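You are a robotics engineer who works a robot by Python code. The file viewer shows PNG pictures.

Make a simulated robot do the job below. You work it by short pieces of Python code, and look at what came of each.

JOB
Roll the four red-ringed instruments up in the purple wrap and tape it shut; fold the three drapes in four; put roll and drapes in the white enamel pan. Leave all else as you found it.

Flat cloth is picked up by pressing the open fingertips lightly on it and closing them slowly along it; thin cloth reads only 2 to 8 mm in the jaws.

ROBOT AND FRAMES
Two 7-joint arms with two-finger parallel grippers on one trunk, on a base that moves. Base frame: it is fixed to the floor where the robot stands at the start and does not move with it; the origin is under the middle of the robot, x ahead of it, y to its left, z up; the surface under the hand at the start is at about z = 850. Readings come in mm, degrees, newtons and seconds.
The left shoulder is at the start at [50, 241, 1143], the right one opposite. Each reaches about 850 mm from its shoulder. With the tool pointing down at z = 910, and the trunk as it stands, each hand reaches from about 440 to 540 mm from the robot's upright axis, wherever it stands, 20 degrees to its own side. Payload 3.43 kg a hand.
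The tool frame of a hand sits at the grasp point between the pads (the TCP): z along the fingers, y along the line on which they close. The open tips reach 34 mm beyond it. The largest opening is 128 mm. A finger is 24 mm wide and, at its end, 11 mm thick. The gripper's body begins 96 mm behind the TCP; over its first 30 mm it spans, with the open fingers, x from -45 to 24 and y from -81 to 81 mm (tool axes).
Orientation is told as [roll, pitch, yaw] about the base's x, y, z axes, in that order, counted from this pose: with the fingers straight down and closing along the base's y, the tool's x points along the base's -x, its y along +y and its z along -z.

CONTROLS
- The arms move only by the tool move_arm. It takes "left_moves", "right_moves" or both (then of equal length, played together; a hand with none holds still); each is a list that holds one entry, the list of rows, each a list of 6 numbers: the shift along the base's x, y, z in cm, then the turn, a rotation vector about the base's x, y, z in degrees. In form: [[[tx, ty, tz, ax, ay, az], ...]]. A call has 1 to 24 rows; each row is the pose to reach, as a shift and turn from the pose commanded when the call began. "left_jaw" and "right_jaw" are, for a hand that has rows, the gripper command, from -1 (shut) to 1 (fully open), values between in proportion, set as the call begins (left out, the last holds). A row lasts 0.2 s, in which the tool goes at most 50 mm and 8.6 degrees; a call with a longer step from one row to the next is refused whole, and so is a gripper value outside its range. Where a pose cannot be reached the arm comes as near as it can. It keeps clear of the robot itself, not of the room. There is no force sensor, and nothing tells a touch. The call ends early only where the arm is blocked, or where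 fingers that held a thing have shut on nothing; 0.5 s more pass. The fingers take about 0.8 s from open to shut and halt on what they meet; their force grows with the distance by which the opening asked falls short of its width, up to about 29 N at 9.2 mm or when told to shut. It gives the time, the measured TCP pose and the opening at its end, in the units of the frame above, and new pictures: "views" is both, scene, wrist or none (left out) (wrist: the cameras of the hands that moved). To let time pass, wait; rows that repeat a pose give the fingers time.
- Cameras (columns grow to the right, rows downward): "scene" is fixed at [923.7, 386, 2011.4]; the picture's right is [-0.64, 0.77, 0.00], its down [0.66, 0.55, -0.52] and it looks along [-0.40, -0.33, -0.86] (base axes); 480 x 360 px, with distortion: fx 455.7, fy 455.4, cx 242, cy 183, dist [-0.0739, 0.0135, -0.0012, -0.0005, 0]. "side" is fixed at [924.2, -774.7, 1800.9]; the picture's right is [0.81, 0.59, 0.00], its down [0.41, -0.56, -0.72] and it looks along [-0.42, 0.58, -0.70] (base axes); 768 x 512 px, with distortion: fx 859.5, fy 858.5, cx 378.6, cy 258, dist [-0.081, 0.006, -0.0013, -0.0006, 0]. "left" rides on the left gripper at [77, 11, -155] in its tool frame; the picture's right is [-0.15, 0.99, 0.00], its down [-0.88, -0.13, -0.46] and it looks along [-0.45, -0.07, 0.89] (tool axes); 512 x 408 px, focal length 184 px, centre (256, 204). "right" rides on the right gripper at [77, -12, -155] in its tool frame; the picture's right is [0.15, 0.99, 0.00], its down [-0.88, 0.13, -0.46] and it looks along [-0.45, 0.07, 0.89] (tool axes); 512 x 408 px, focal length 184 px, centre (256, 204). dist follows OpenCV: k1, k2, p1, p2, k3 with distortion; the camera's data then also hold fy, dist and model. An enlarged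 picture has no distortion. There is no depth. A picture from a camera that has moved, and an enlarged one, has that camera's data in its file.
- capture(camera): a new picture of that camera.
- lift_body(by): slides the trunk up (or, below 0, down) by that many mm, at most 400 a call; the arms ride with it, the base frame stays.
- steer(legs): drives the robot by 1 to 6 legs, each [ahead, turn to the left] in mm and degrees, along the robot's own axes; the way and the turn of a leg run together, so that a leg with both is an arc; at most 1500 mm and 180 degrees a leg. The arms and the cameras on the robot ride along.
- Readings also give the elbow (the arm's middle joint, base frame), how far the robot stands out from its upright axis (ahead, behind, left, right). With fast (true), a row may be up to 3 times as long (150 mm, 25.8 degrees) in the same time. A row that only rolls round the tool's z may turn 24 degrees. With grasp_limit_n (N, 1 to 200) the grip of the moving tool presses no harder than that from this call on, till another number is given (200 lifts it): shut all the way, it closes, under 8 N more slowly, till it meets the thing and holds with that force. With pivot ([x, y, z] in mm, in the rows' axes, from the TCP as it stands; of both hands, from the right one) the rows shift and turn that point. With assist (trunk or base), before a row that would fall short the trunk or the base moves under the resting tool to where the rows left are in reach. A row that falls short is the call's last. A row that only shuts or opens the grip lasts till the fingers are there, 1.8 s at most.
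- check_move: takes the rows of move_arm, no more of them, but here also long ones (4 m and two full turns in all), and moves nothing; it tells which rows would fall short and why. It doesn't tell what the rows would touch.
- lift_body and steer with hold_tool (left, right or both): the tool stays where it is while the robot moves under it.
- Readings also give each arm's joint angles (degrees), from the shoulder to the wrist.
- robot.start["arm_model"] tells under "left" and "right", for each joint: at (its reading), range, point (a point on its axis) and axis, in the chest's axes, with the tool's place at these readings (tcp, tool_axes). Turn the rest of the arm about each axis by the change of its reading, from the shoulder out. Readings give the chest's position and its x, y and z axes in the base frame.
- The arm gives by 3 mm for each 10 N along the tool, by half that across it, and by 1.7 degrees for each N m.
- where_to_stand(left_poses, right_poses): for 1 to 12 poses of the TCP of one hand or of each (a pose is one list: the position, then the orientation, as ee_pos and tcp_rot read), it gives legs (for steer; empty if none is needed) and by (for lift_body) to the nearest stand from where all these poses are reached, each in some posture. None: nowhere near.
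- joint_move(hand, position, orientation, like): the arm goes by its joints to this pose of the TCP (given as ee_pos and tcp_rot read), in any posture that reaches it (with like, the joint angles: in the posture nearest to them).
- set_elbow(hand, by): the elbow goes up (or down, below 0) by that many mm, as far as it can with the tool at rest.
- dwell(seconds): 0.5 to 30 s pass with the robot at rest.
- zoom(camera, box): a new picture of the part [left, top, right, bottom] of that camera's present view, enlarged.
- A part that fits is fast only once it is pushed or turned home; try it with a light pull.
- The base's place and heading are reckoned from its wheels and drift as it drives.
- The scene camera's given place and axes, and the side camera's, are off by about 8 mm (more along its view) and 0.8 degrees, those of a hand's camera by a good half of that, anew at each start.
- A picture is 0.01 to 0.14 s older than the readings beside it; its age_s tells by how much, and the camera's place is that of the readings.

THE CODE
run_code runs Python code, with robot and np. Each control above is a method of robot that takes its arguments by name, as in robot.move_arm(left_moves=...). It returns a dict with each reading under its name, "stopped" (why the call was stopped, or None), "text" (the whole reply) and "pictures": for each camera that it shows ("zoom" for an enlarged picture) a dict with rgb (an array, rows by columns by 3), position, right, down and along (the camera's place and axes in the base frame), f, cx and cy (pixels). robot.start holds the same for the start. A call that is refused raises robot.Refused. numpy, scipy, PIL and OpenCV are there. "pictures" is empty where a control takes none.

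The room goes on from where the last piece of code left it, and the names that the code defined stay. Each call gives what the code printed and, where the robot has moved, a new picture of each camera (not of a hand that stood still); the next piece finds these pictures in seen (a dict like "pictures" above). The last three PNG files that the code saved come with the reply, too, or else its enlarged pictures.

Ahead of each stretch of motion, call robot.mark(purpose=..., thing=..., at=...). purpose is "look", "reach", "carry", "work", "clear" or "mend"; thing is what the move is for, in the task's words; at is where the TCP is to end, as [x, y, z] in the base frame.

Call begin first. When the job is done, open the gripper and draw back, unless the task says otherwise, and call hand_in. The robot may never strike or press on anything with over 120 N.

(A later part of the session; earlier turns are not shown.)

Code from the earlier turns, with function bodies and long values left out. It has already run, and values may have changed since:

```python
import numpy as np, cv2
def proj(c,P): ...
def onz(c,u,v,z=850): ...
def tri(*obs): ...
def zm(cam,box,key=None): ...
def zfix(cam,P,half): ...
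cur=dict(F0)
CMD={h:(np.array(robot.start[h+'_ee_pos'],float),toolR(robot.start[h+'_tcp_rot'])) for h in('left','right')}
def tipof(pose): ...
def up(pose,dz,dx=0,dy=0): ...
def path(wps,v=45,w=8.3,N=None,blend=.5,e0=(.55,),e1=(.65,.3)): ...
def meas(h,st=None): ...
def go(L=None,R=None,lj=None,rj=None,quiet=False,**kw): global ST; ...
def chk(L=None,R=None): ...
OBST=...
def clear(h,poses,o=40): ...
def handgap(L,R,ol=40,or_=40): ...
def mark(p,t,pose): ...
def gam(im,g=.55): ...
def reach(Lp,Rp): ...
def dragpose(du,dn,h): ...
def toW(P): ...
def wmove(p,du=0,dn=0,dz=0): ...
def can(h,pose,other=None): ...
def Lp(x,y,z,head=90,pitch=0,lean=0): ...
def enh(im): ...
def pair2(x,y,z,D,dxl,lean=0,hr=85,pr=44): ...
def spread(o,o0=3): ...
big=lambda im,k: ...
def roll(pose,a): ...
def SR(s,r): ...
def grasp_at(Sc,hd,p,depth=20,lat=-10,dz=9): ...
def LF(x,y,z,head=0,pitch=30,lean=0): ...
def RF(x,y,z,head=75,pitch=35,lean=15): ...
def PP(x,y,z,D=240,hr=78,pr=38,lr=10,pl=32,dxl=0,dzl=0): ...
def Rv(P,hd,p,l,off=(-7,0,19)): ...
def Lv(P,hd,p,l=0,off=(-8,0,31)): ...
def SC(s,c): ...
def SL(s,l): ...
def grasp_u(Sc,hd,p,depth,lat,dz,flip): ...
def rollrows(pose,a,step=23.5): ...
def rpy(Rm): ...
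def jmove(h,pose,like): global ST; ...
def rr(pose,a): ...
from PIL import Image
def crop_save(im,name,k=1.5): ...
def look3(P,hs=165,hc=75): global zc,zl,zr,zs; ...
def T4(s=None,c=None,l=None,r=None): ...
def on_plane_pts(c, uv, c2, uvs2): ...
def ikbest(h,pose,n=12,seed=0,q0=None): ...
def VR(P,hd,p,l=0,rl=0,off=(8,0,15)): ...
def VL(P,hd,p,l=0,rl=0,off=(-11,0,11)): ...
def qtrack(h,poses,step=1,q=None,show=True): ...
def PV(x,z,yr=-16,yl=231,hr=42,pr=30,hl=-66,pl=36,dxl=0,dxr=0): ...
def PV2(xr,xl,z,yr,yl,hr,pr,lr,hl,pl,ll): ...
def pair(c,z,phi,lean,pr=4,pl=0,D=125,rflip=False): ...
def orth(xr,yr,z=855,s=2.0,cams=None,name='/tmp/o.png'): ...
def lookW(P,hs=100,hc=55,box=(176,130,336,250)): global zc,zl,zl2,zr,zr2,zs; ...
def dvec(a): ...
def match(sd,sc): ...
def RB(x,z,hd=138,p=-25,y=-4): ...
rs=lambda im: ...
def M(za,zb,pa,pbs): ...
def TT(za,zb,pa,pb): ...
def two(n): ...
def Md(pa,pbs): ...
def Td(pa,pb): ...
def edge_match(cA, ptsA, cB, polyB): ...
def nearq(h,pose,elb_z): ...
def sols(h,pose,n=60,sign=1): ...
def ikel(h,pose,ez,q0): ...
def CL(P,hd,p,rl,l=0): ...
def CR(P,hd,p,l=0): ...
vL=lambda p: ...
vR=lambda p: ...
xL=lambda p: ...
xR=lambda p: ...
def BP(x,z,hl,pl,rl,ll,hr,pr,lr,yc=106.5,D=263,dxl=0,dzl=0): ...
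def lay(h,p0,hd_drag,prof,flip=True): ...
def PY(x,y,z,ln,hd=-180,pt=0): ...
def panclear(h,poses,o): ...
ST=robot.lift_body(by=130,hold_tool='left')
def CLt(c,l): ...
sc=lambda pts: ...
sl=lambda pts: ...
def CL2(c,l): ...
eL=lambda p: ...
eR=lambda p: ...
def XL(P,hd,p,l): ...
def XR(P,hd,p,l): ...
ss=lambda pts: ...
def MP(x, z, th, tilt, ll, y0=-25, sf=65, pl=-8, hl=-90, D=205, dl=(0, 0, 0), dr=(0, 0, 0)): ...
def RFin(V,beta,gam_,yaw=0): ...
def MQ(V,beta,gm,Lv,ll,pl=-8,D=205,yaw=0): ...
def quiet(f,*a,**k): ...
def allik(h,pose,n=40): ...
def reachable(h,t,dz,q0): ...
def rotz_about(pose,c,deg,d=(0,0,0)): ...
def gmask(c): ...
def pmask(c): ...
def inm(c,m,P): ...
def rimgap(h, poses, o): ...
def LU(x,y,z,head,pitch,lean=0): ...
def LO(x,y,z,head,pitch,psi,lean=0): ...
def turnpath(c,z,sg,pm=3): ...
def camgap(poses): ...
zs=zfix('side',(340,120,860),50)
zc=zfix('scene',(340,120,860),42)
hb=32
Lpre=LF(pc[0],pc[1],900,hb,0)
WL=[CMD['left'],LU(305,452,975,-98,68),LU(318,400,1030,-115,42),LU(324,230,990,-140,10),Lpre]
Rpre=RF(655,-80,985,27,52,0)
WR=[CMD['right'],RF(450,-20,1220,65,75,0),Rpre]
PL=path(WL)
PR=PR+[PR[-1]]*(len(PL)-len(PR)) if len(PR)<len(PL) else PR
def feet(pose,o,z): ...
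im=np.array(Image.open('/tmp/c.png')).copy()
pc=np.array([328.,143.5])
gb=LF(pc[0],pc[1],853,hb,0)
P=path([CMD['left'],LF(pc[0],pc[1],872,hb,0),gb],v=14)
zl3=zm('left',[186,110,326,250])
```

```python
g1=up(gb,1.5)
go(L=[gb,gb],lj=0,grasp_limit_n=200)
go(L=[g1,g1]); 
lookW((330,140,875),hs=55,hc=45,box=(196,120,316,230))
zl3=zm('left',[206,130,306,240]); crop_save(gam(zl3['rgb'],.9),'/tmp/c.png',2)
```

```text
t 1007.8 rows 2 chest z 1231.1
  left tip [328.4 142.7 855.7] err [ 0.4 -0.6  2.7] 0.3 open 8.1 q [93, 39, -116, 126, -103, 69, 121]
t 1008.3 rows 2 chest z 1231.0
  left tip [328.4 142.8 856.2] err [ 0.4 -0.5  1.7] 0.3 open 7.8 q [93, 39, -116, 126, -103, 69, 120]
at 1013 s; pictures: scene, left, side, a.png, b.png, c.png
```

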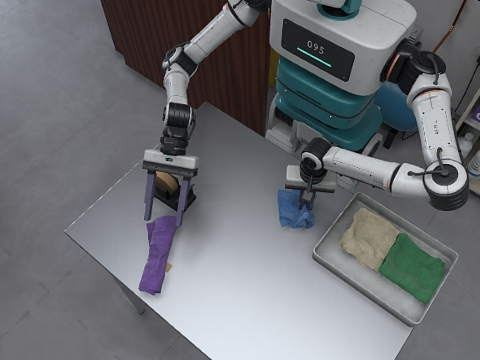

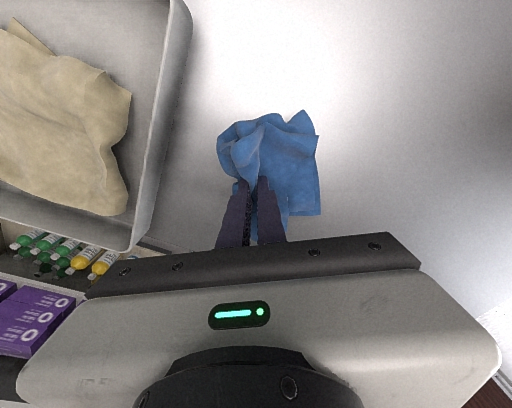

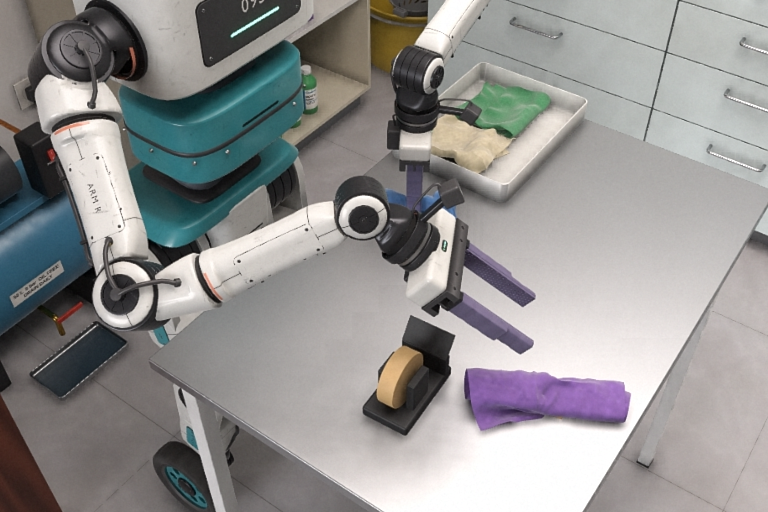

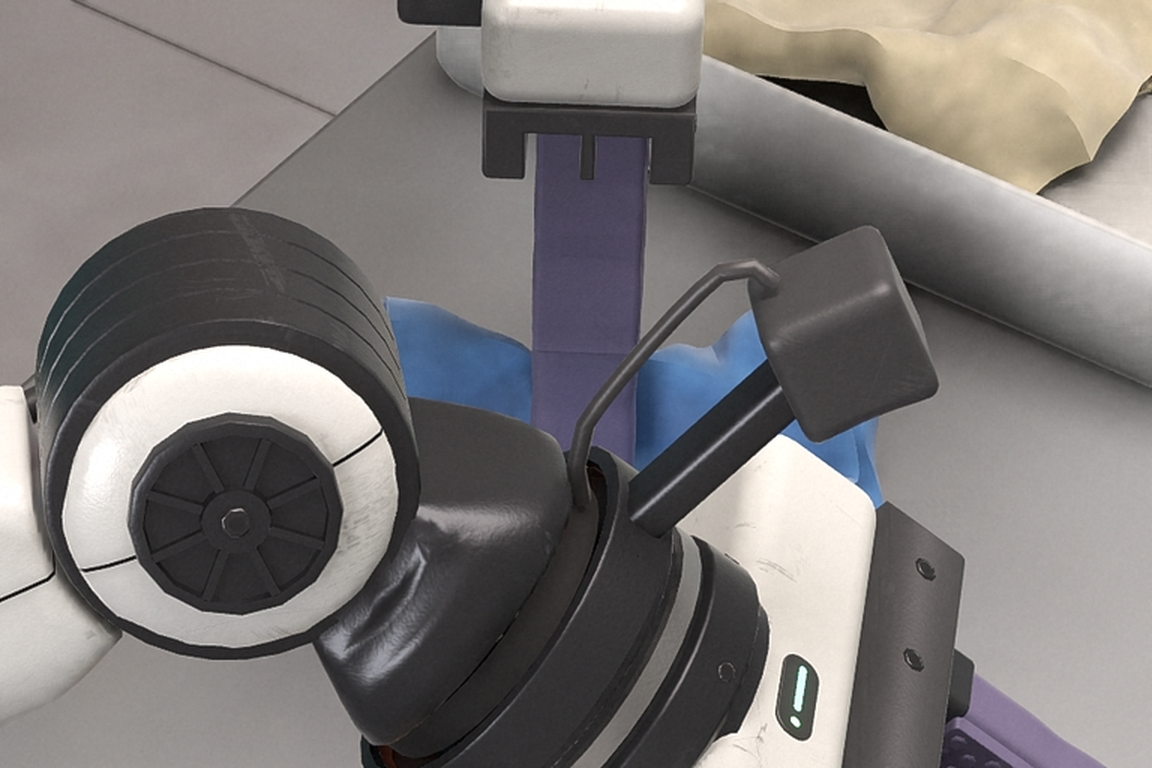

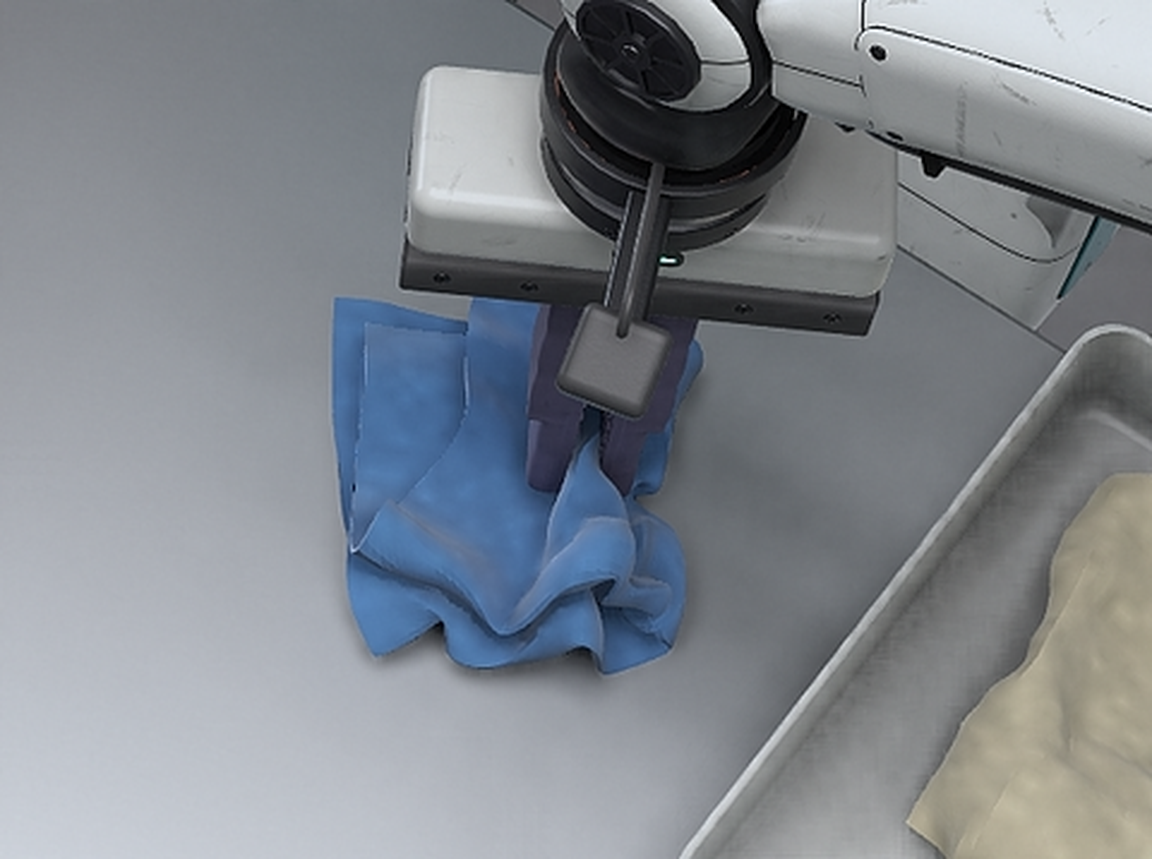

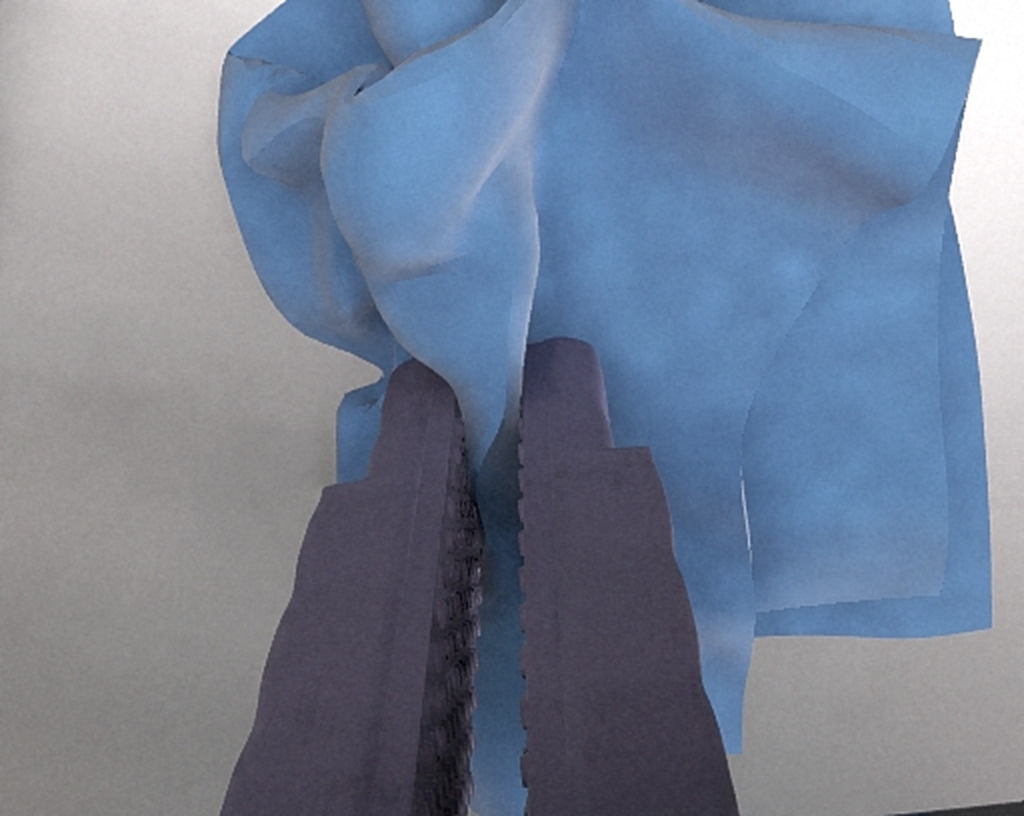

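```python
g2=LF(pc[0]-5,pc[1]+8,900,hb-4,0)
mark('carry','blue drape',LF(305,339,866,5,0))
go(L=path([CMD['left'],g2],v=14))
lookW((330,140,885),hs=60,hc=45,box=(196,120,316,230))
zl3=zm('left',[196,110,316,240]); crop_save(gam(zl3['rgb'],.9),'/tmp/c.png',2)
```

```text
t 1014.4 rows 5 chest z 1231.0
  left tip [322.3 151.8 900. ] err [-0.6  0.3  0. ] 0.1 open 7.4 q [98, 42, -112, 130, -96, 73, 115]
at 1015 s; pictures: scene, left, side, a.png, b.png, c.png
```

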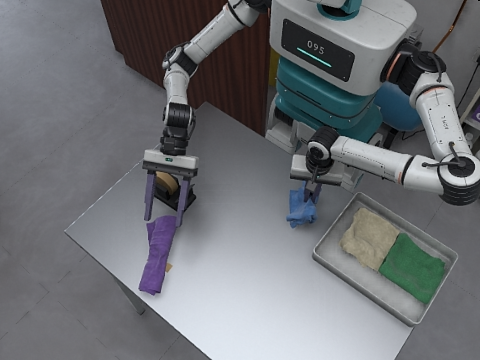

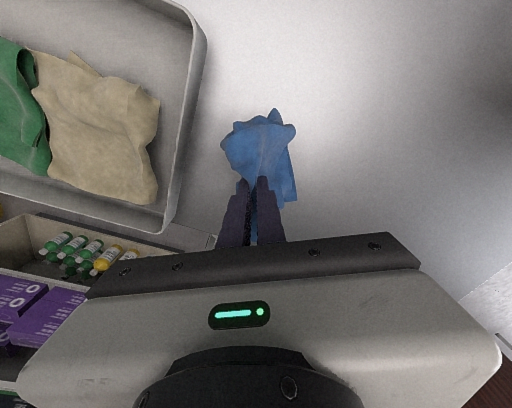

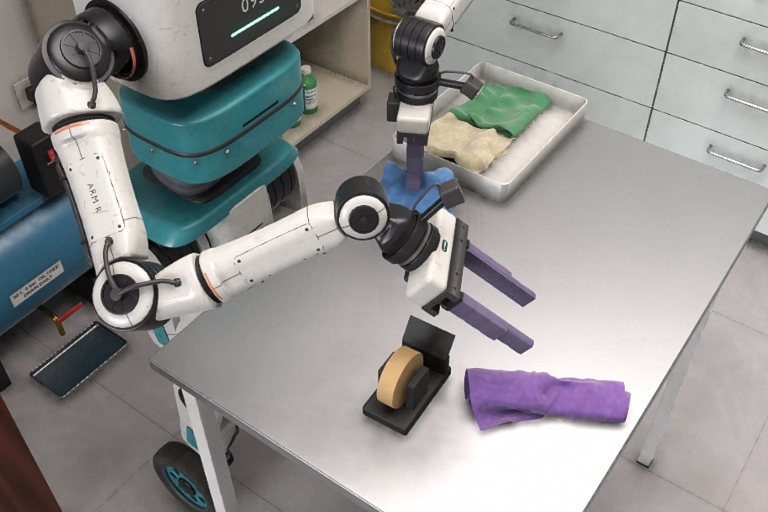

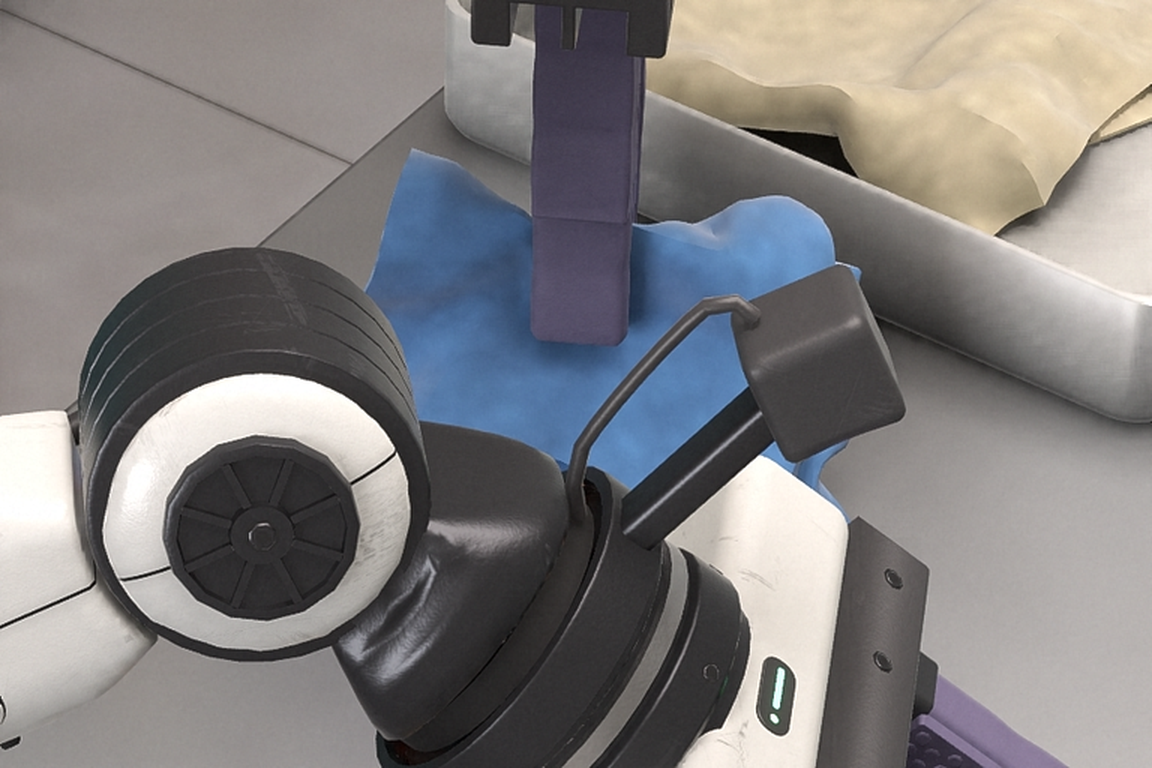

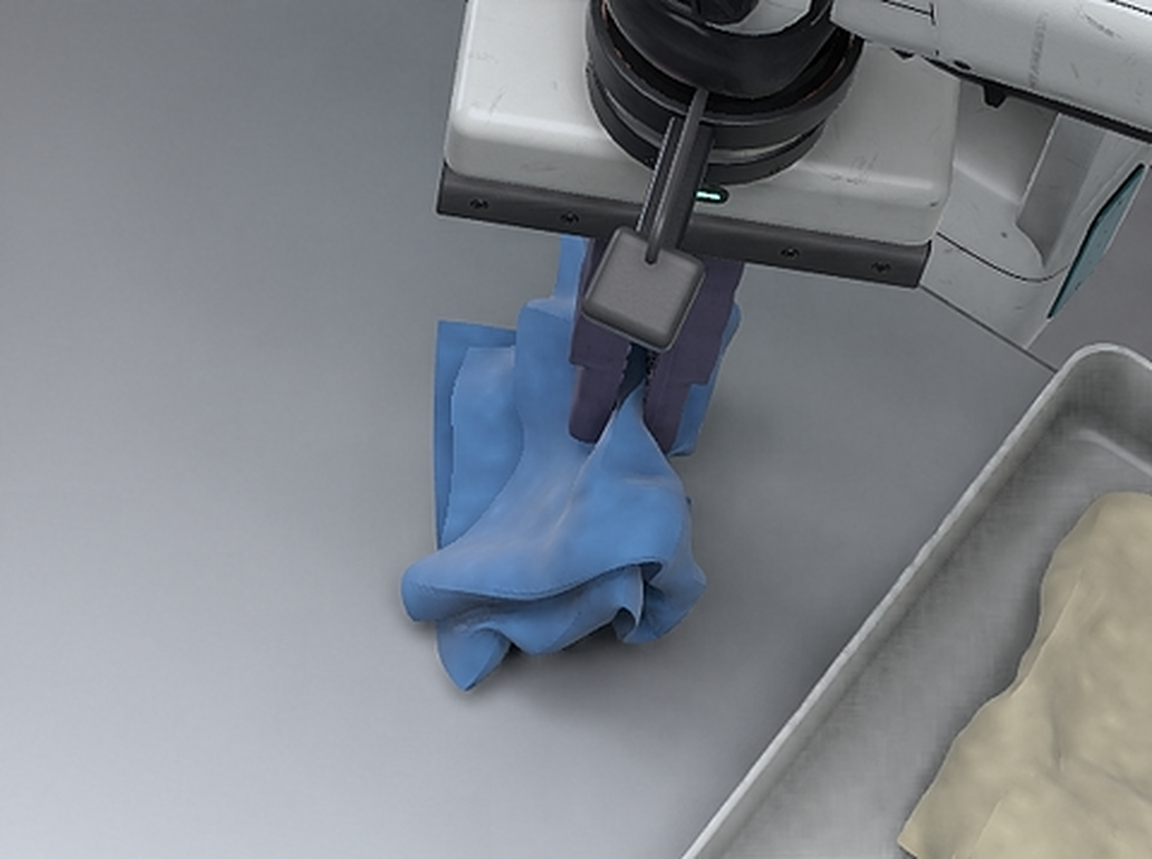

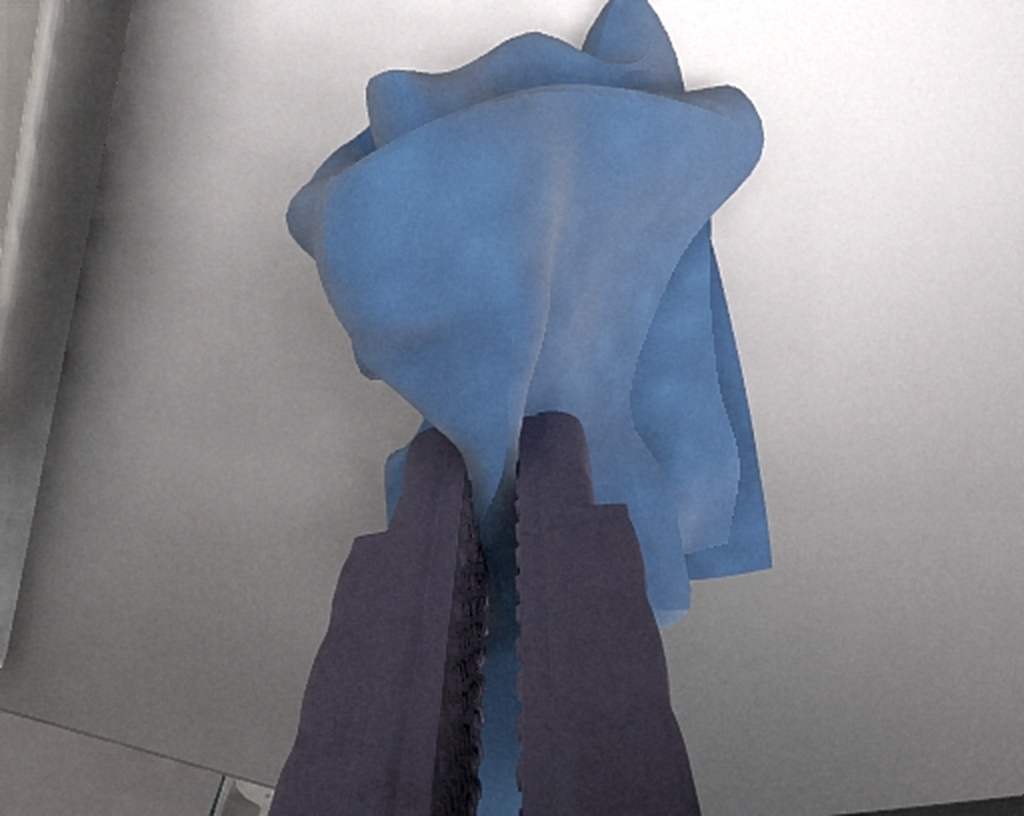

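```python
g3=LF(308,232,992,9,0)
go(L=path([CMD['left'],LF(319,165,950,22,0),g3],v=24))
lookW((308,232,950),hs=60,hc=45,box=(196,120,316,230))
zl3=zm('left',[196,110,316,240]); crop_save(gam(zl3['rgb'],.9),'/tmp/c.png',2)
```

```text
t 1016.3 rows 7 chest z 1230.0
  left tip [307.5 232.6 992.2] err [-0.5  0.8  0.2] 0.3 open 7.0 q [112, 64, -106, 137, -81, 85, 81]
at 1017 s; pictures: scene, left, side, a.png, b.png, c.png
```

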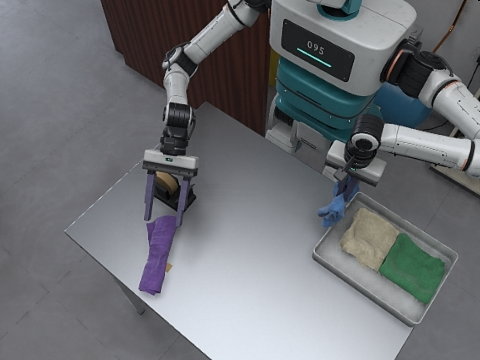

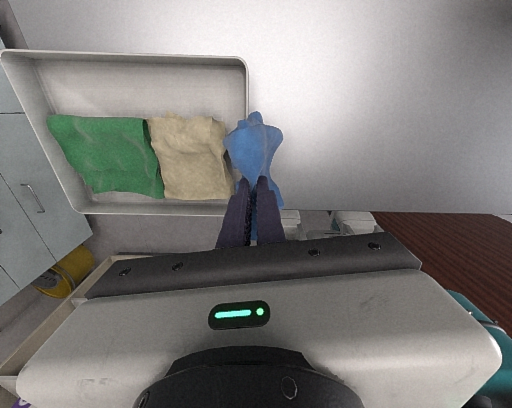

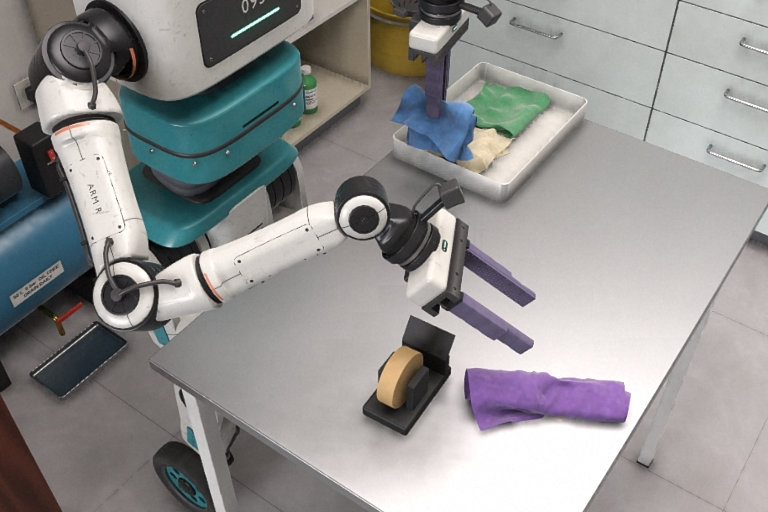

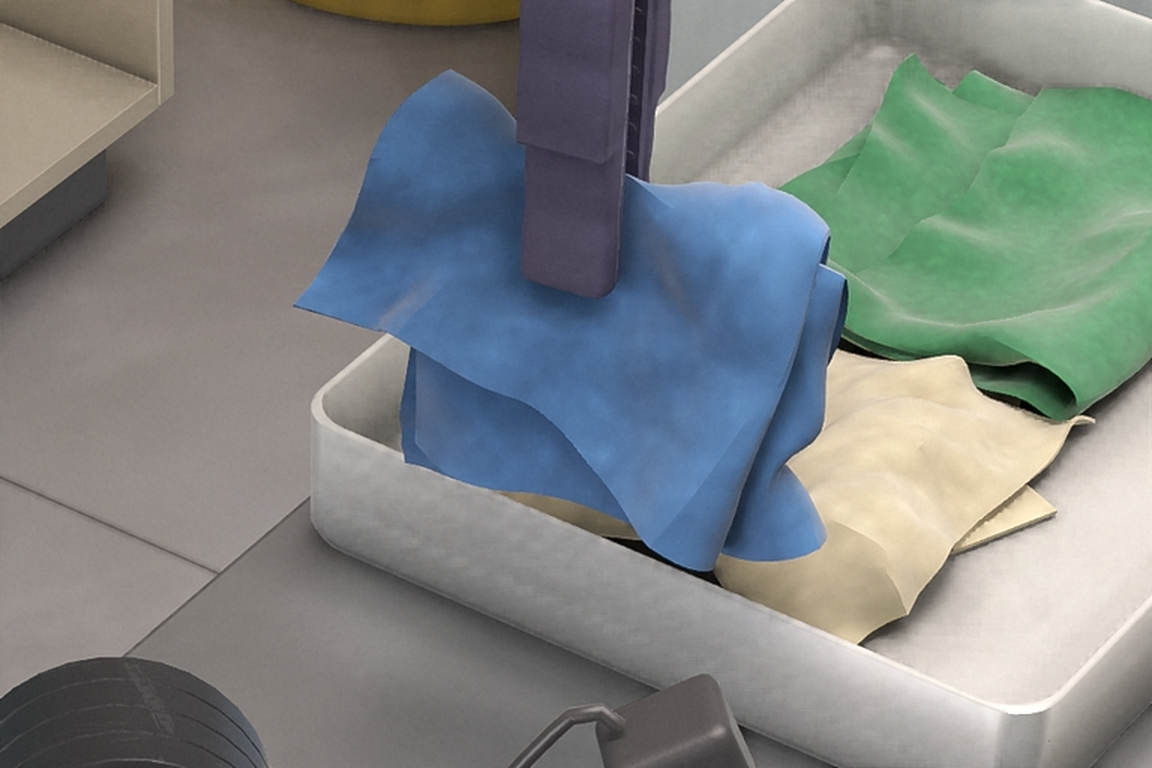

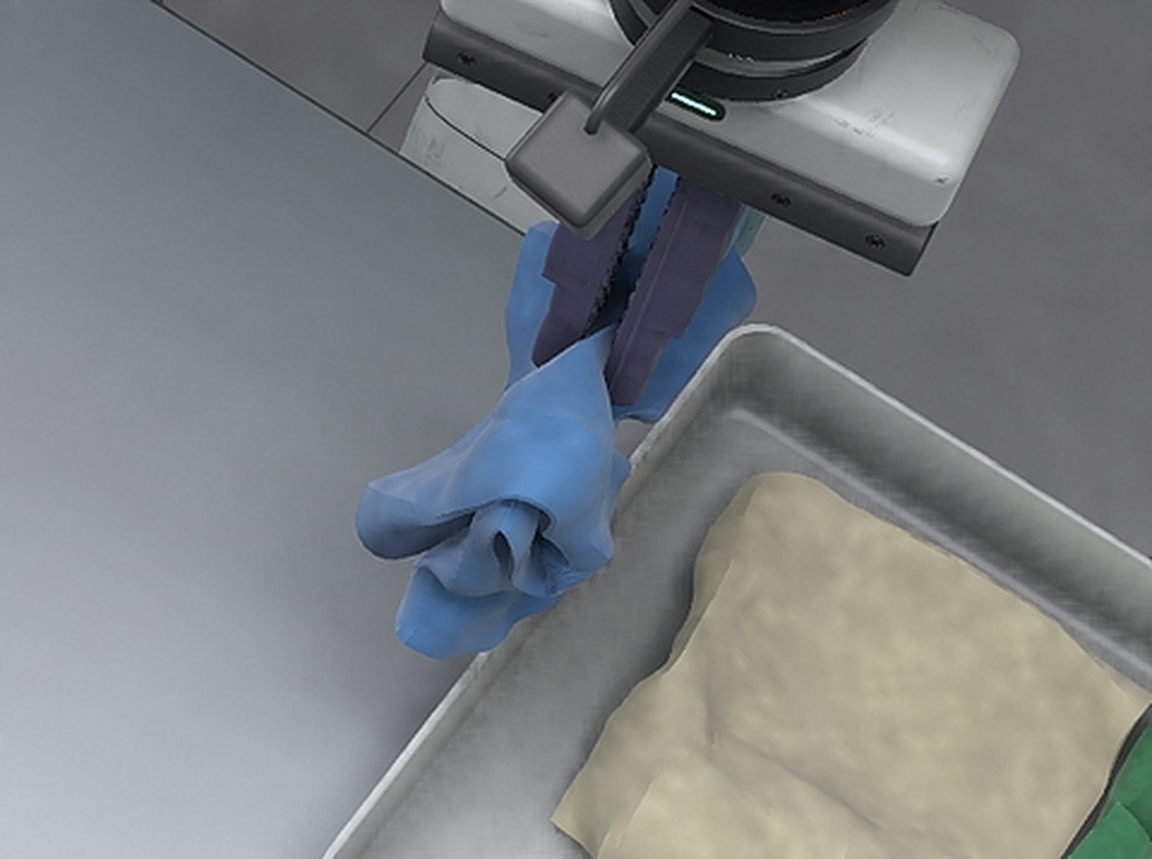

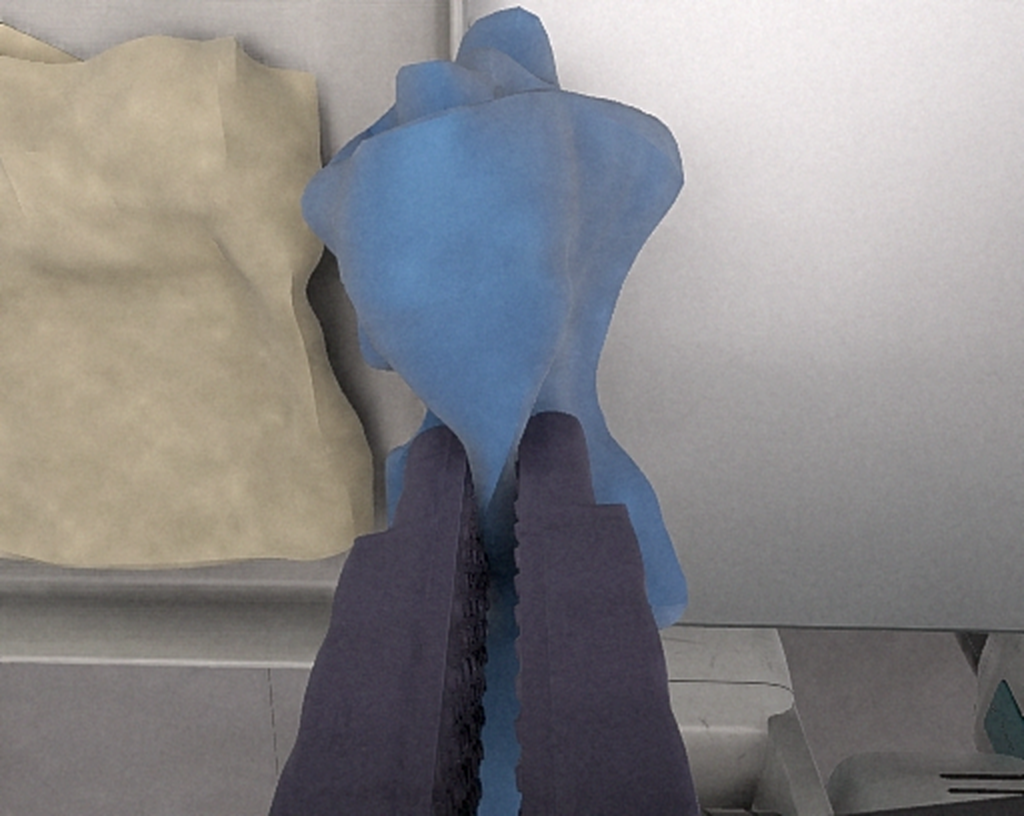

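```python
print('bottom fold end',T4(s=(800,555),c=(425,652)),tri((zs,812/1.5,550/1.5),(zl3,510/2,10/2)))
print('top fold end',T4(s=(695,570),c=(365,535)))
print('top corner',tri((zs,295/1.5,305/1.5),(zl3,680/2,622/2)))
print('bottom corner',[onz(zs,405/1.5,462/1.5,z).round() for z in (905,915,925,935)])
print('spine +x end',tri((zc,600/2.4,565/2.4),(zl3,305/2,205/2)))
zs2=zfix('side',(310,330,865),45); zc2=zfix('scene',(310,330,865),38)
orth((210,400),(240,430),z=862,s=3,cams=(zc2,cur['left']),name='/tmp/c.png')
crop_save(gam(zc2['rgb'],.8),'/tmp/b.png',2.4)
```

```text
bottom fold end (array([378.3, 234. , 925.3]), array([0.8, 0.8])) (array([382.3, 233.3, 929.7]), array([0.9, 0.9]))
top fold end (array([364.2, 202.4, 934.7]), array([0.2, 0.2]))
top corner (array([255.8, 193.4, 969.1]), array([12.1, 12.1]))
bottom corner [array([255., 231., 905.]), array([263., 219., 915.]), array([270., 208., 925.]), array([277., 197., 935.])]
spine +x end (array([355.3, 265.8, 981.7]), array([1.9, 1.9]))
at 1017 s; pictures: c.png, b.png
```

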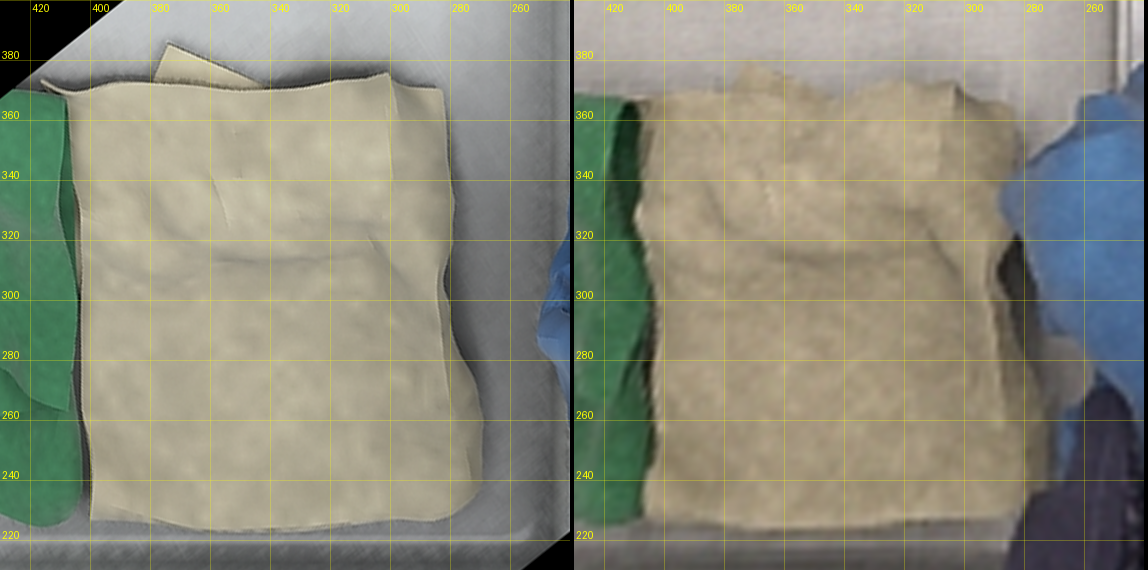

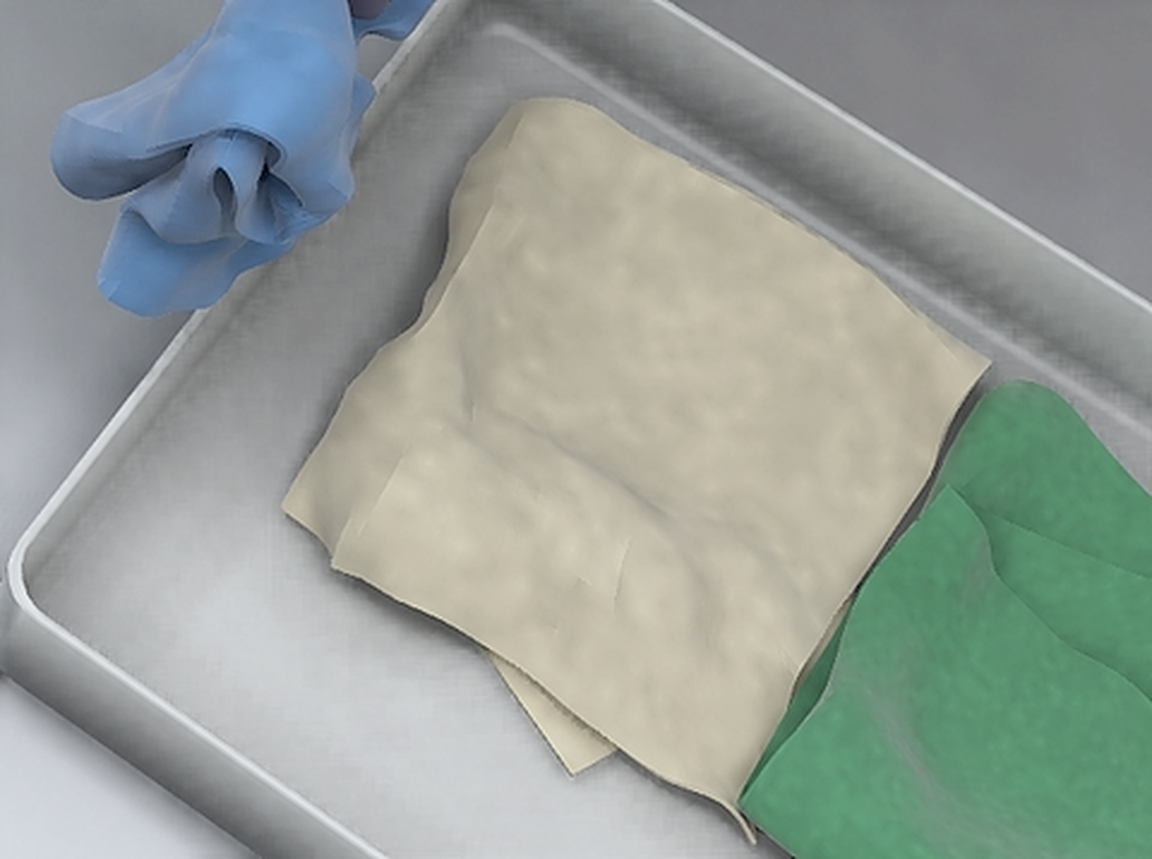

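```python
WB=[CMD['left'],LF(299,222,952,7,0),LF(297,262,940,6,0),LF(296,303,922,5,0),LF(296,325,896,5,0),LF(296,338,878,5,0)]
P=path(WB,v=18,blend=.45)
t=chk(L=P); panclear('left',P,8)
if 'every row' in t:
    go(L=P)
    lookW((305,330,880),hs=55,hc=42,box=(196,120,316,230))
    zl3=zm('left',[196,110,326,240]); crop_save(gam(zl3['rgb'],.9),'/tmp/c.png',2)
```

```text
chk 12 every row is in reach
pan walls {'fing': (32.9, 5), 'body': (106.2, 11), 'cam': (148.4, 11), 'wrist': (163.8, 11)} lowest finger z 878.0
t 1019.6 rows 12 chest z 1229.0
  left tip [295.7 338.5 877.8] err [-0.3  0.5 -0.2] 0.1 open 7.0 q [99, 85, -118, 134, -103, 76, 55]
at 1020 s; pictures: scene, left, side, a.png, b.png, c.png
```

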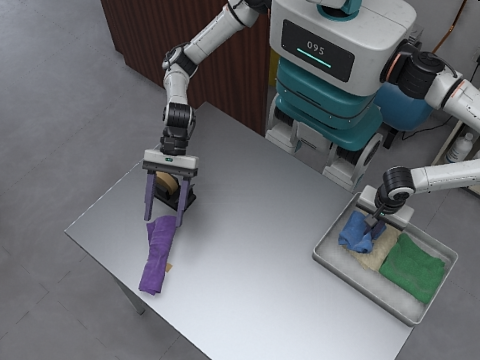

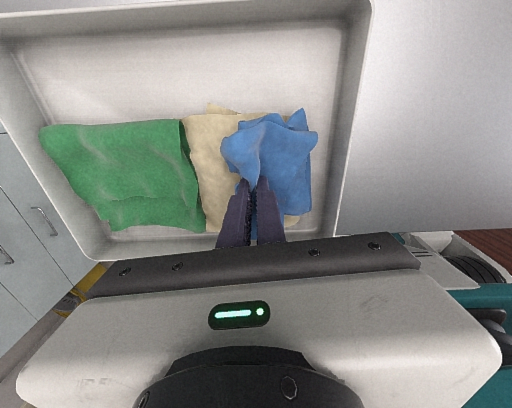

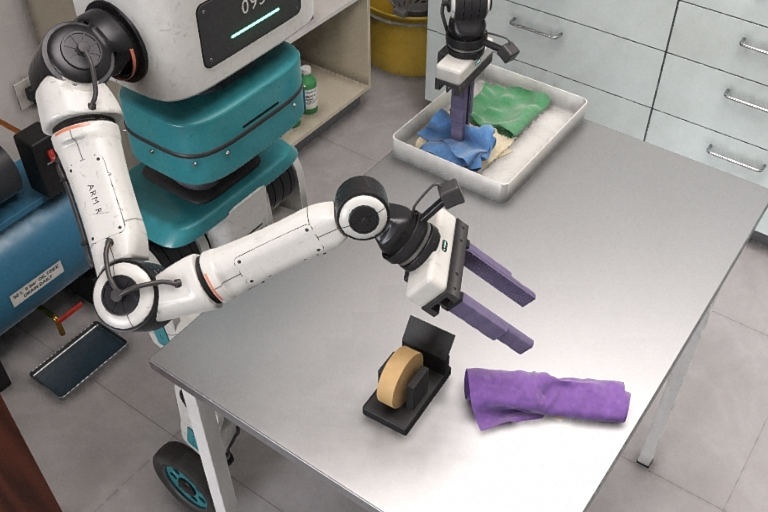

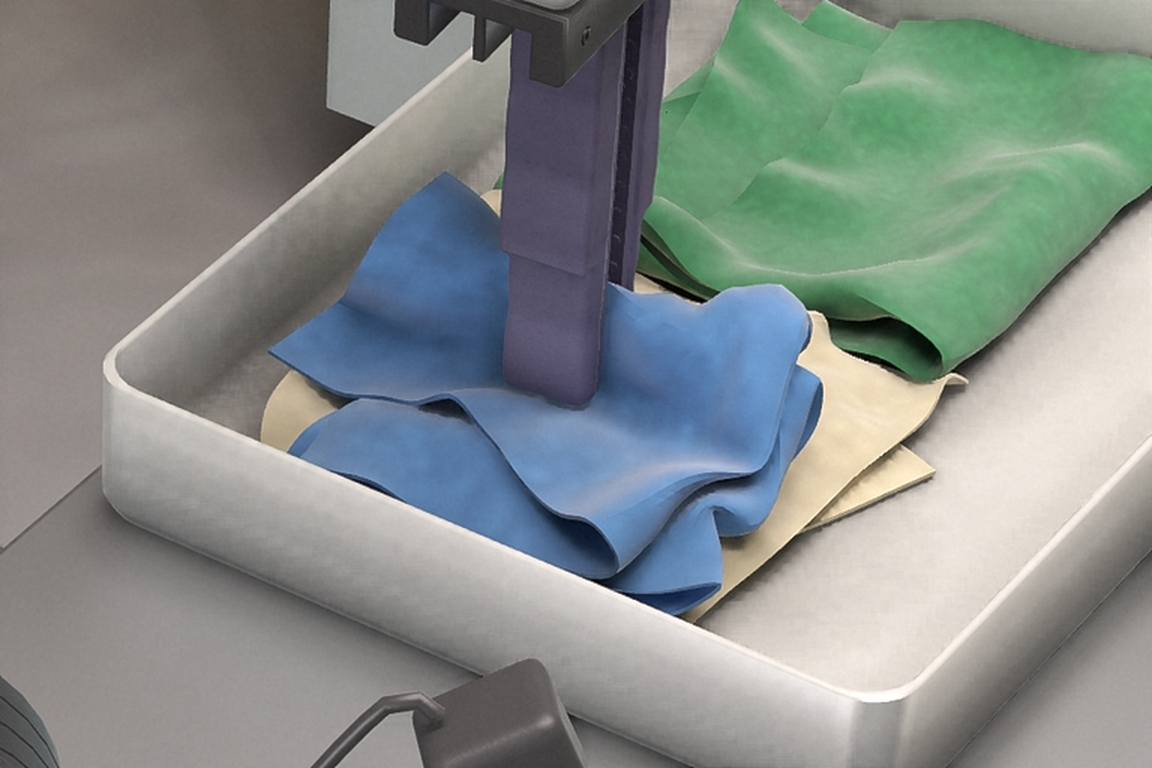

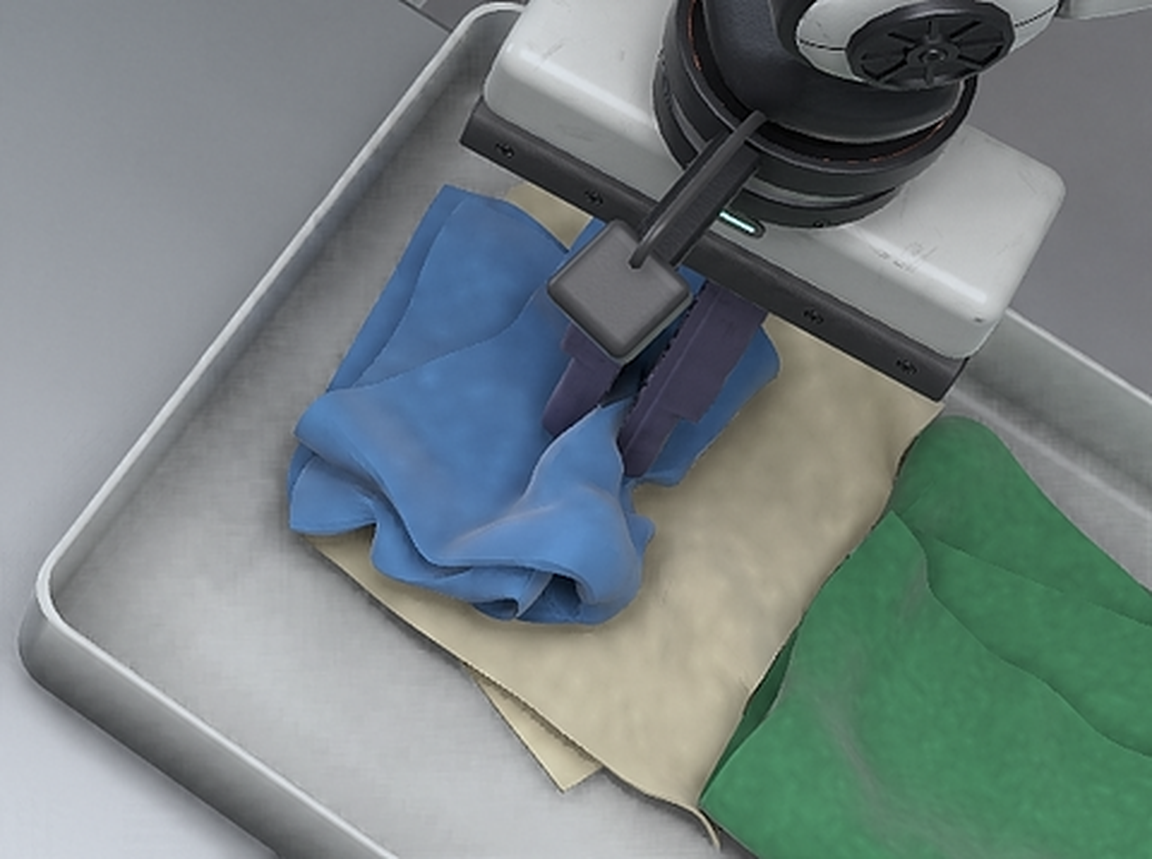

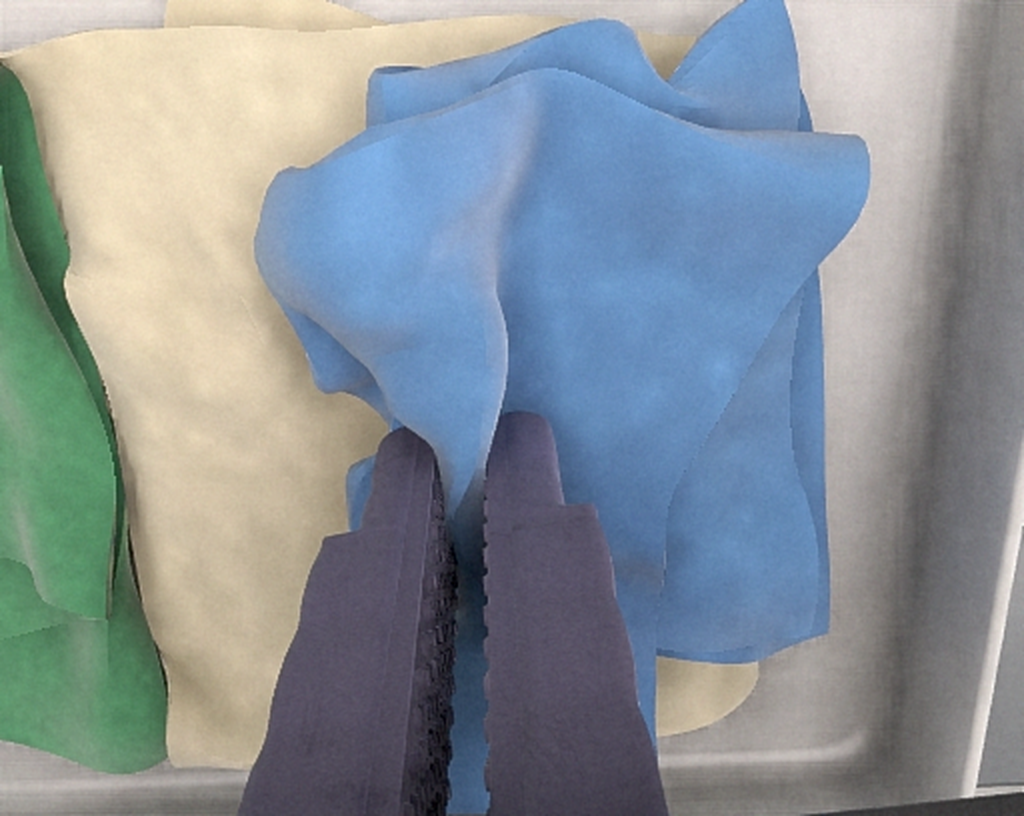

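```python
h0=LF(296,344,862,5,0)
go(L=path([CMD['left'],h0],v=8),grasp_limit_n=15)
d=np.array([-np.sin(np.radians(5)),np.cos(np.radians(5))])
P=[up(h0,0,*(d*s)) for s in (7,15,23,31,32)]
mark('work','blue drape',P[-1])
go(L=P,lj=71)
lookW((305,350,875),hs=55,hc=42,box=(196,120,316,230))
zl3=zm('left',[176,100,346,240]); crop_save(gam(zl3['rgb'],.9),'/tmp/c.png',2)
```

```text
t 1020.8 rows 4 chest z 1229.1
  left tip [295.9 343.2 863.1] err [-0.1 -0.8  1.1] 0.1 open 7.0 q [97, 85, -120, 132, -105, 73, 54]
t 1022.4 rows 5 chest z 1229.0
  left tip [293.1 376.  862.7] err [-0.1  0.2  0.7] 0.2 open 70.7 q [97, 91, -118, 130, -104, 74, 46]
at 1023 s; pictures: scene, left, side, a.png, b.png, c.png
```

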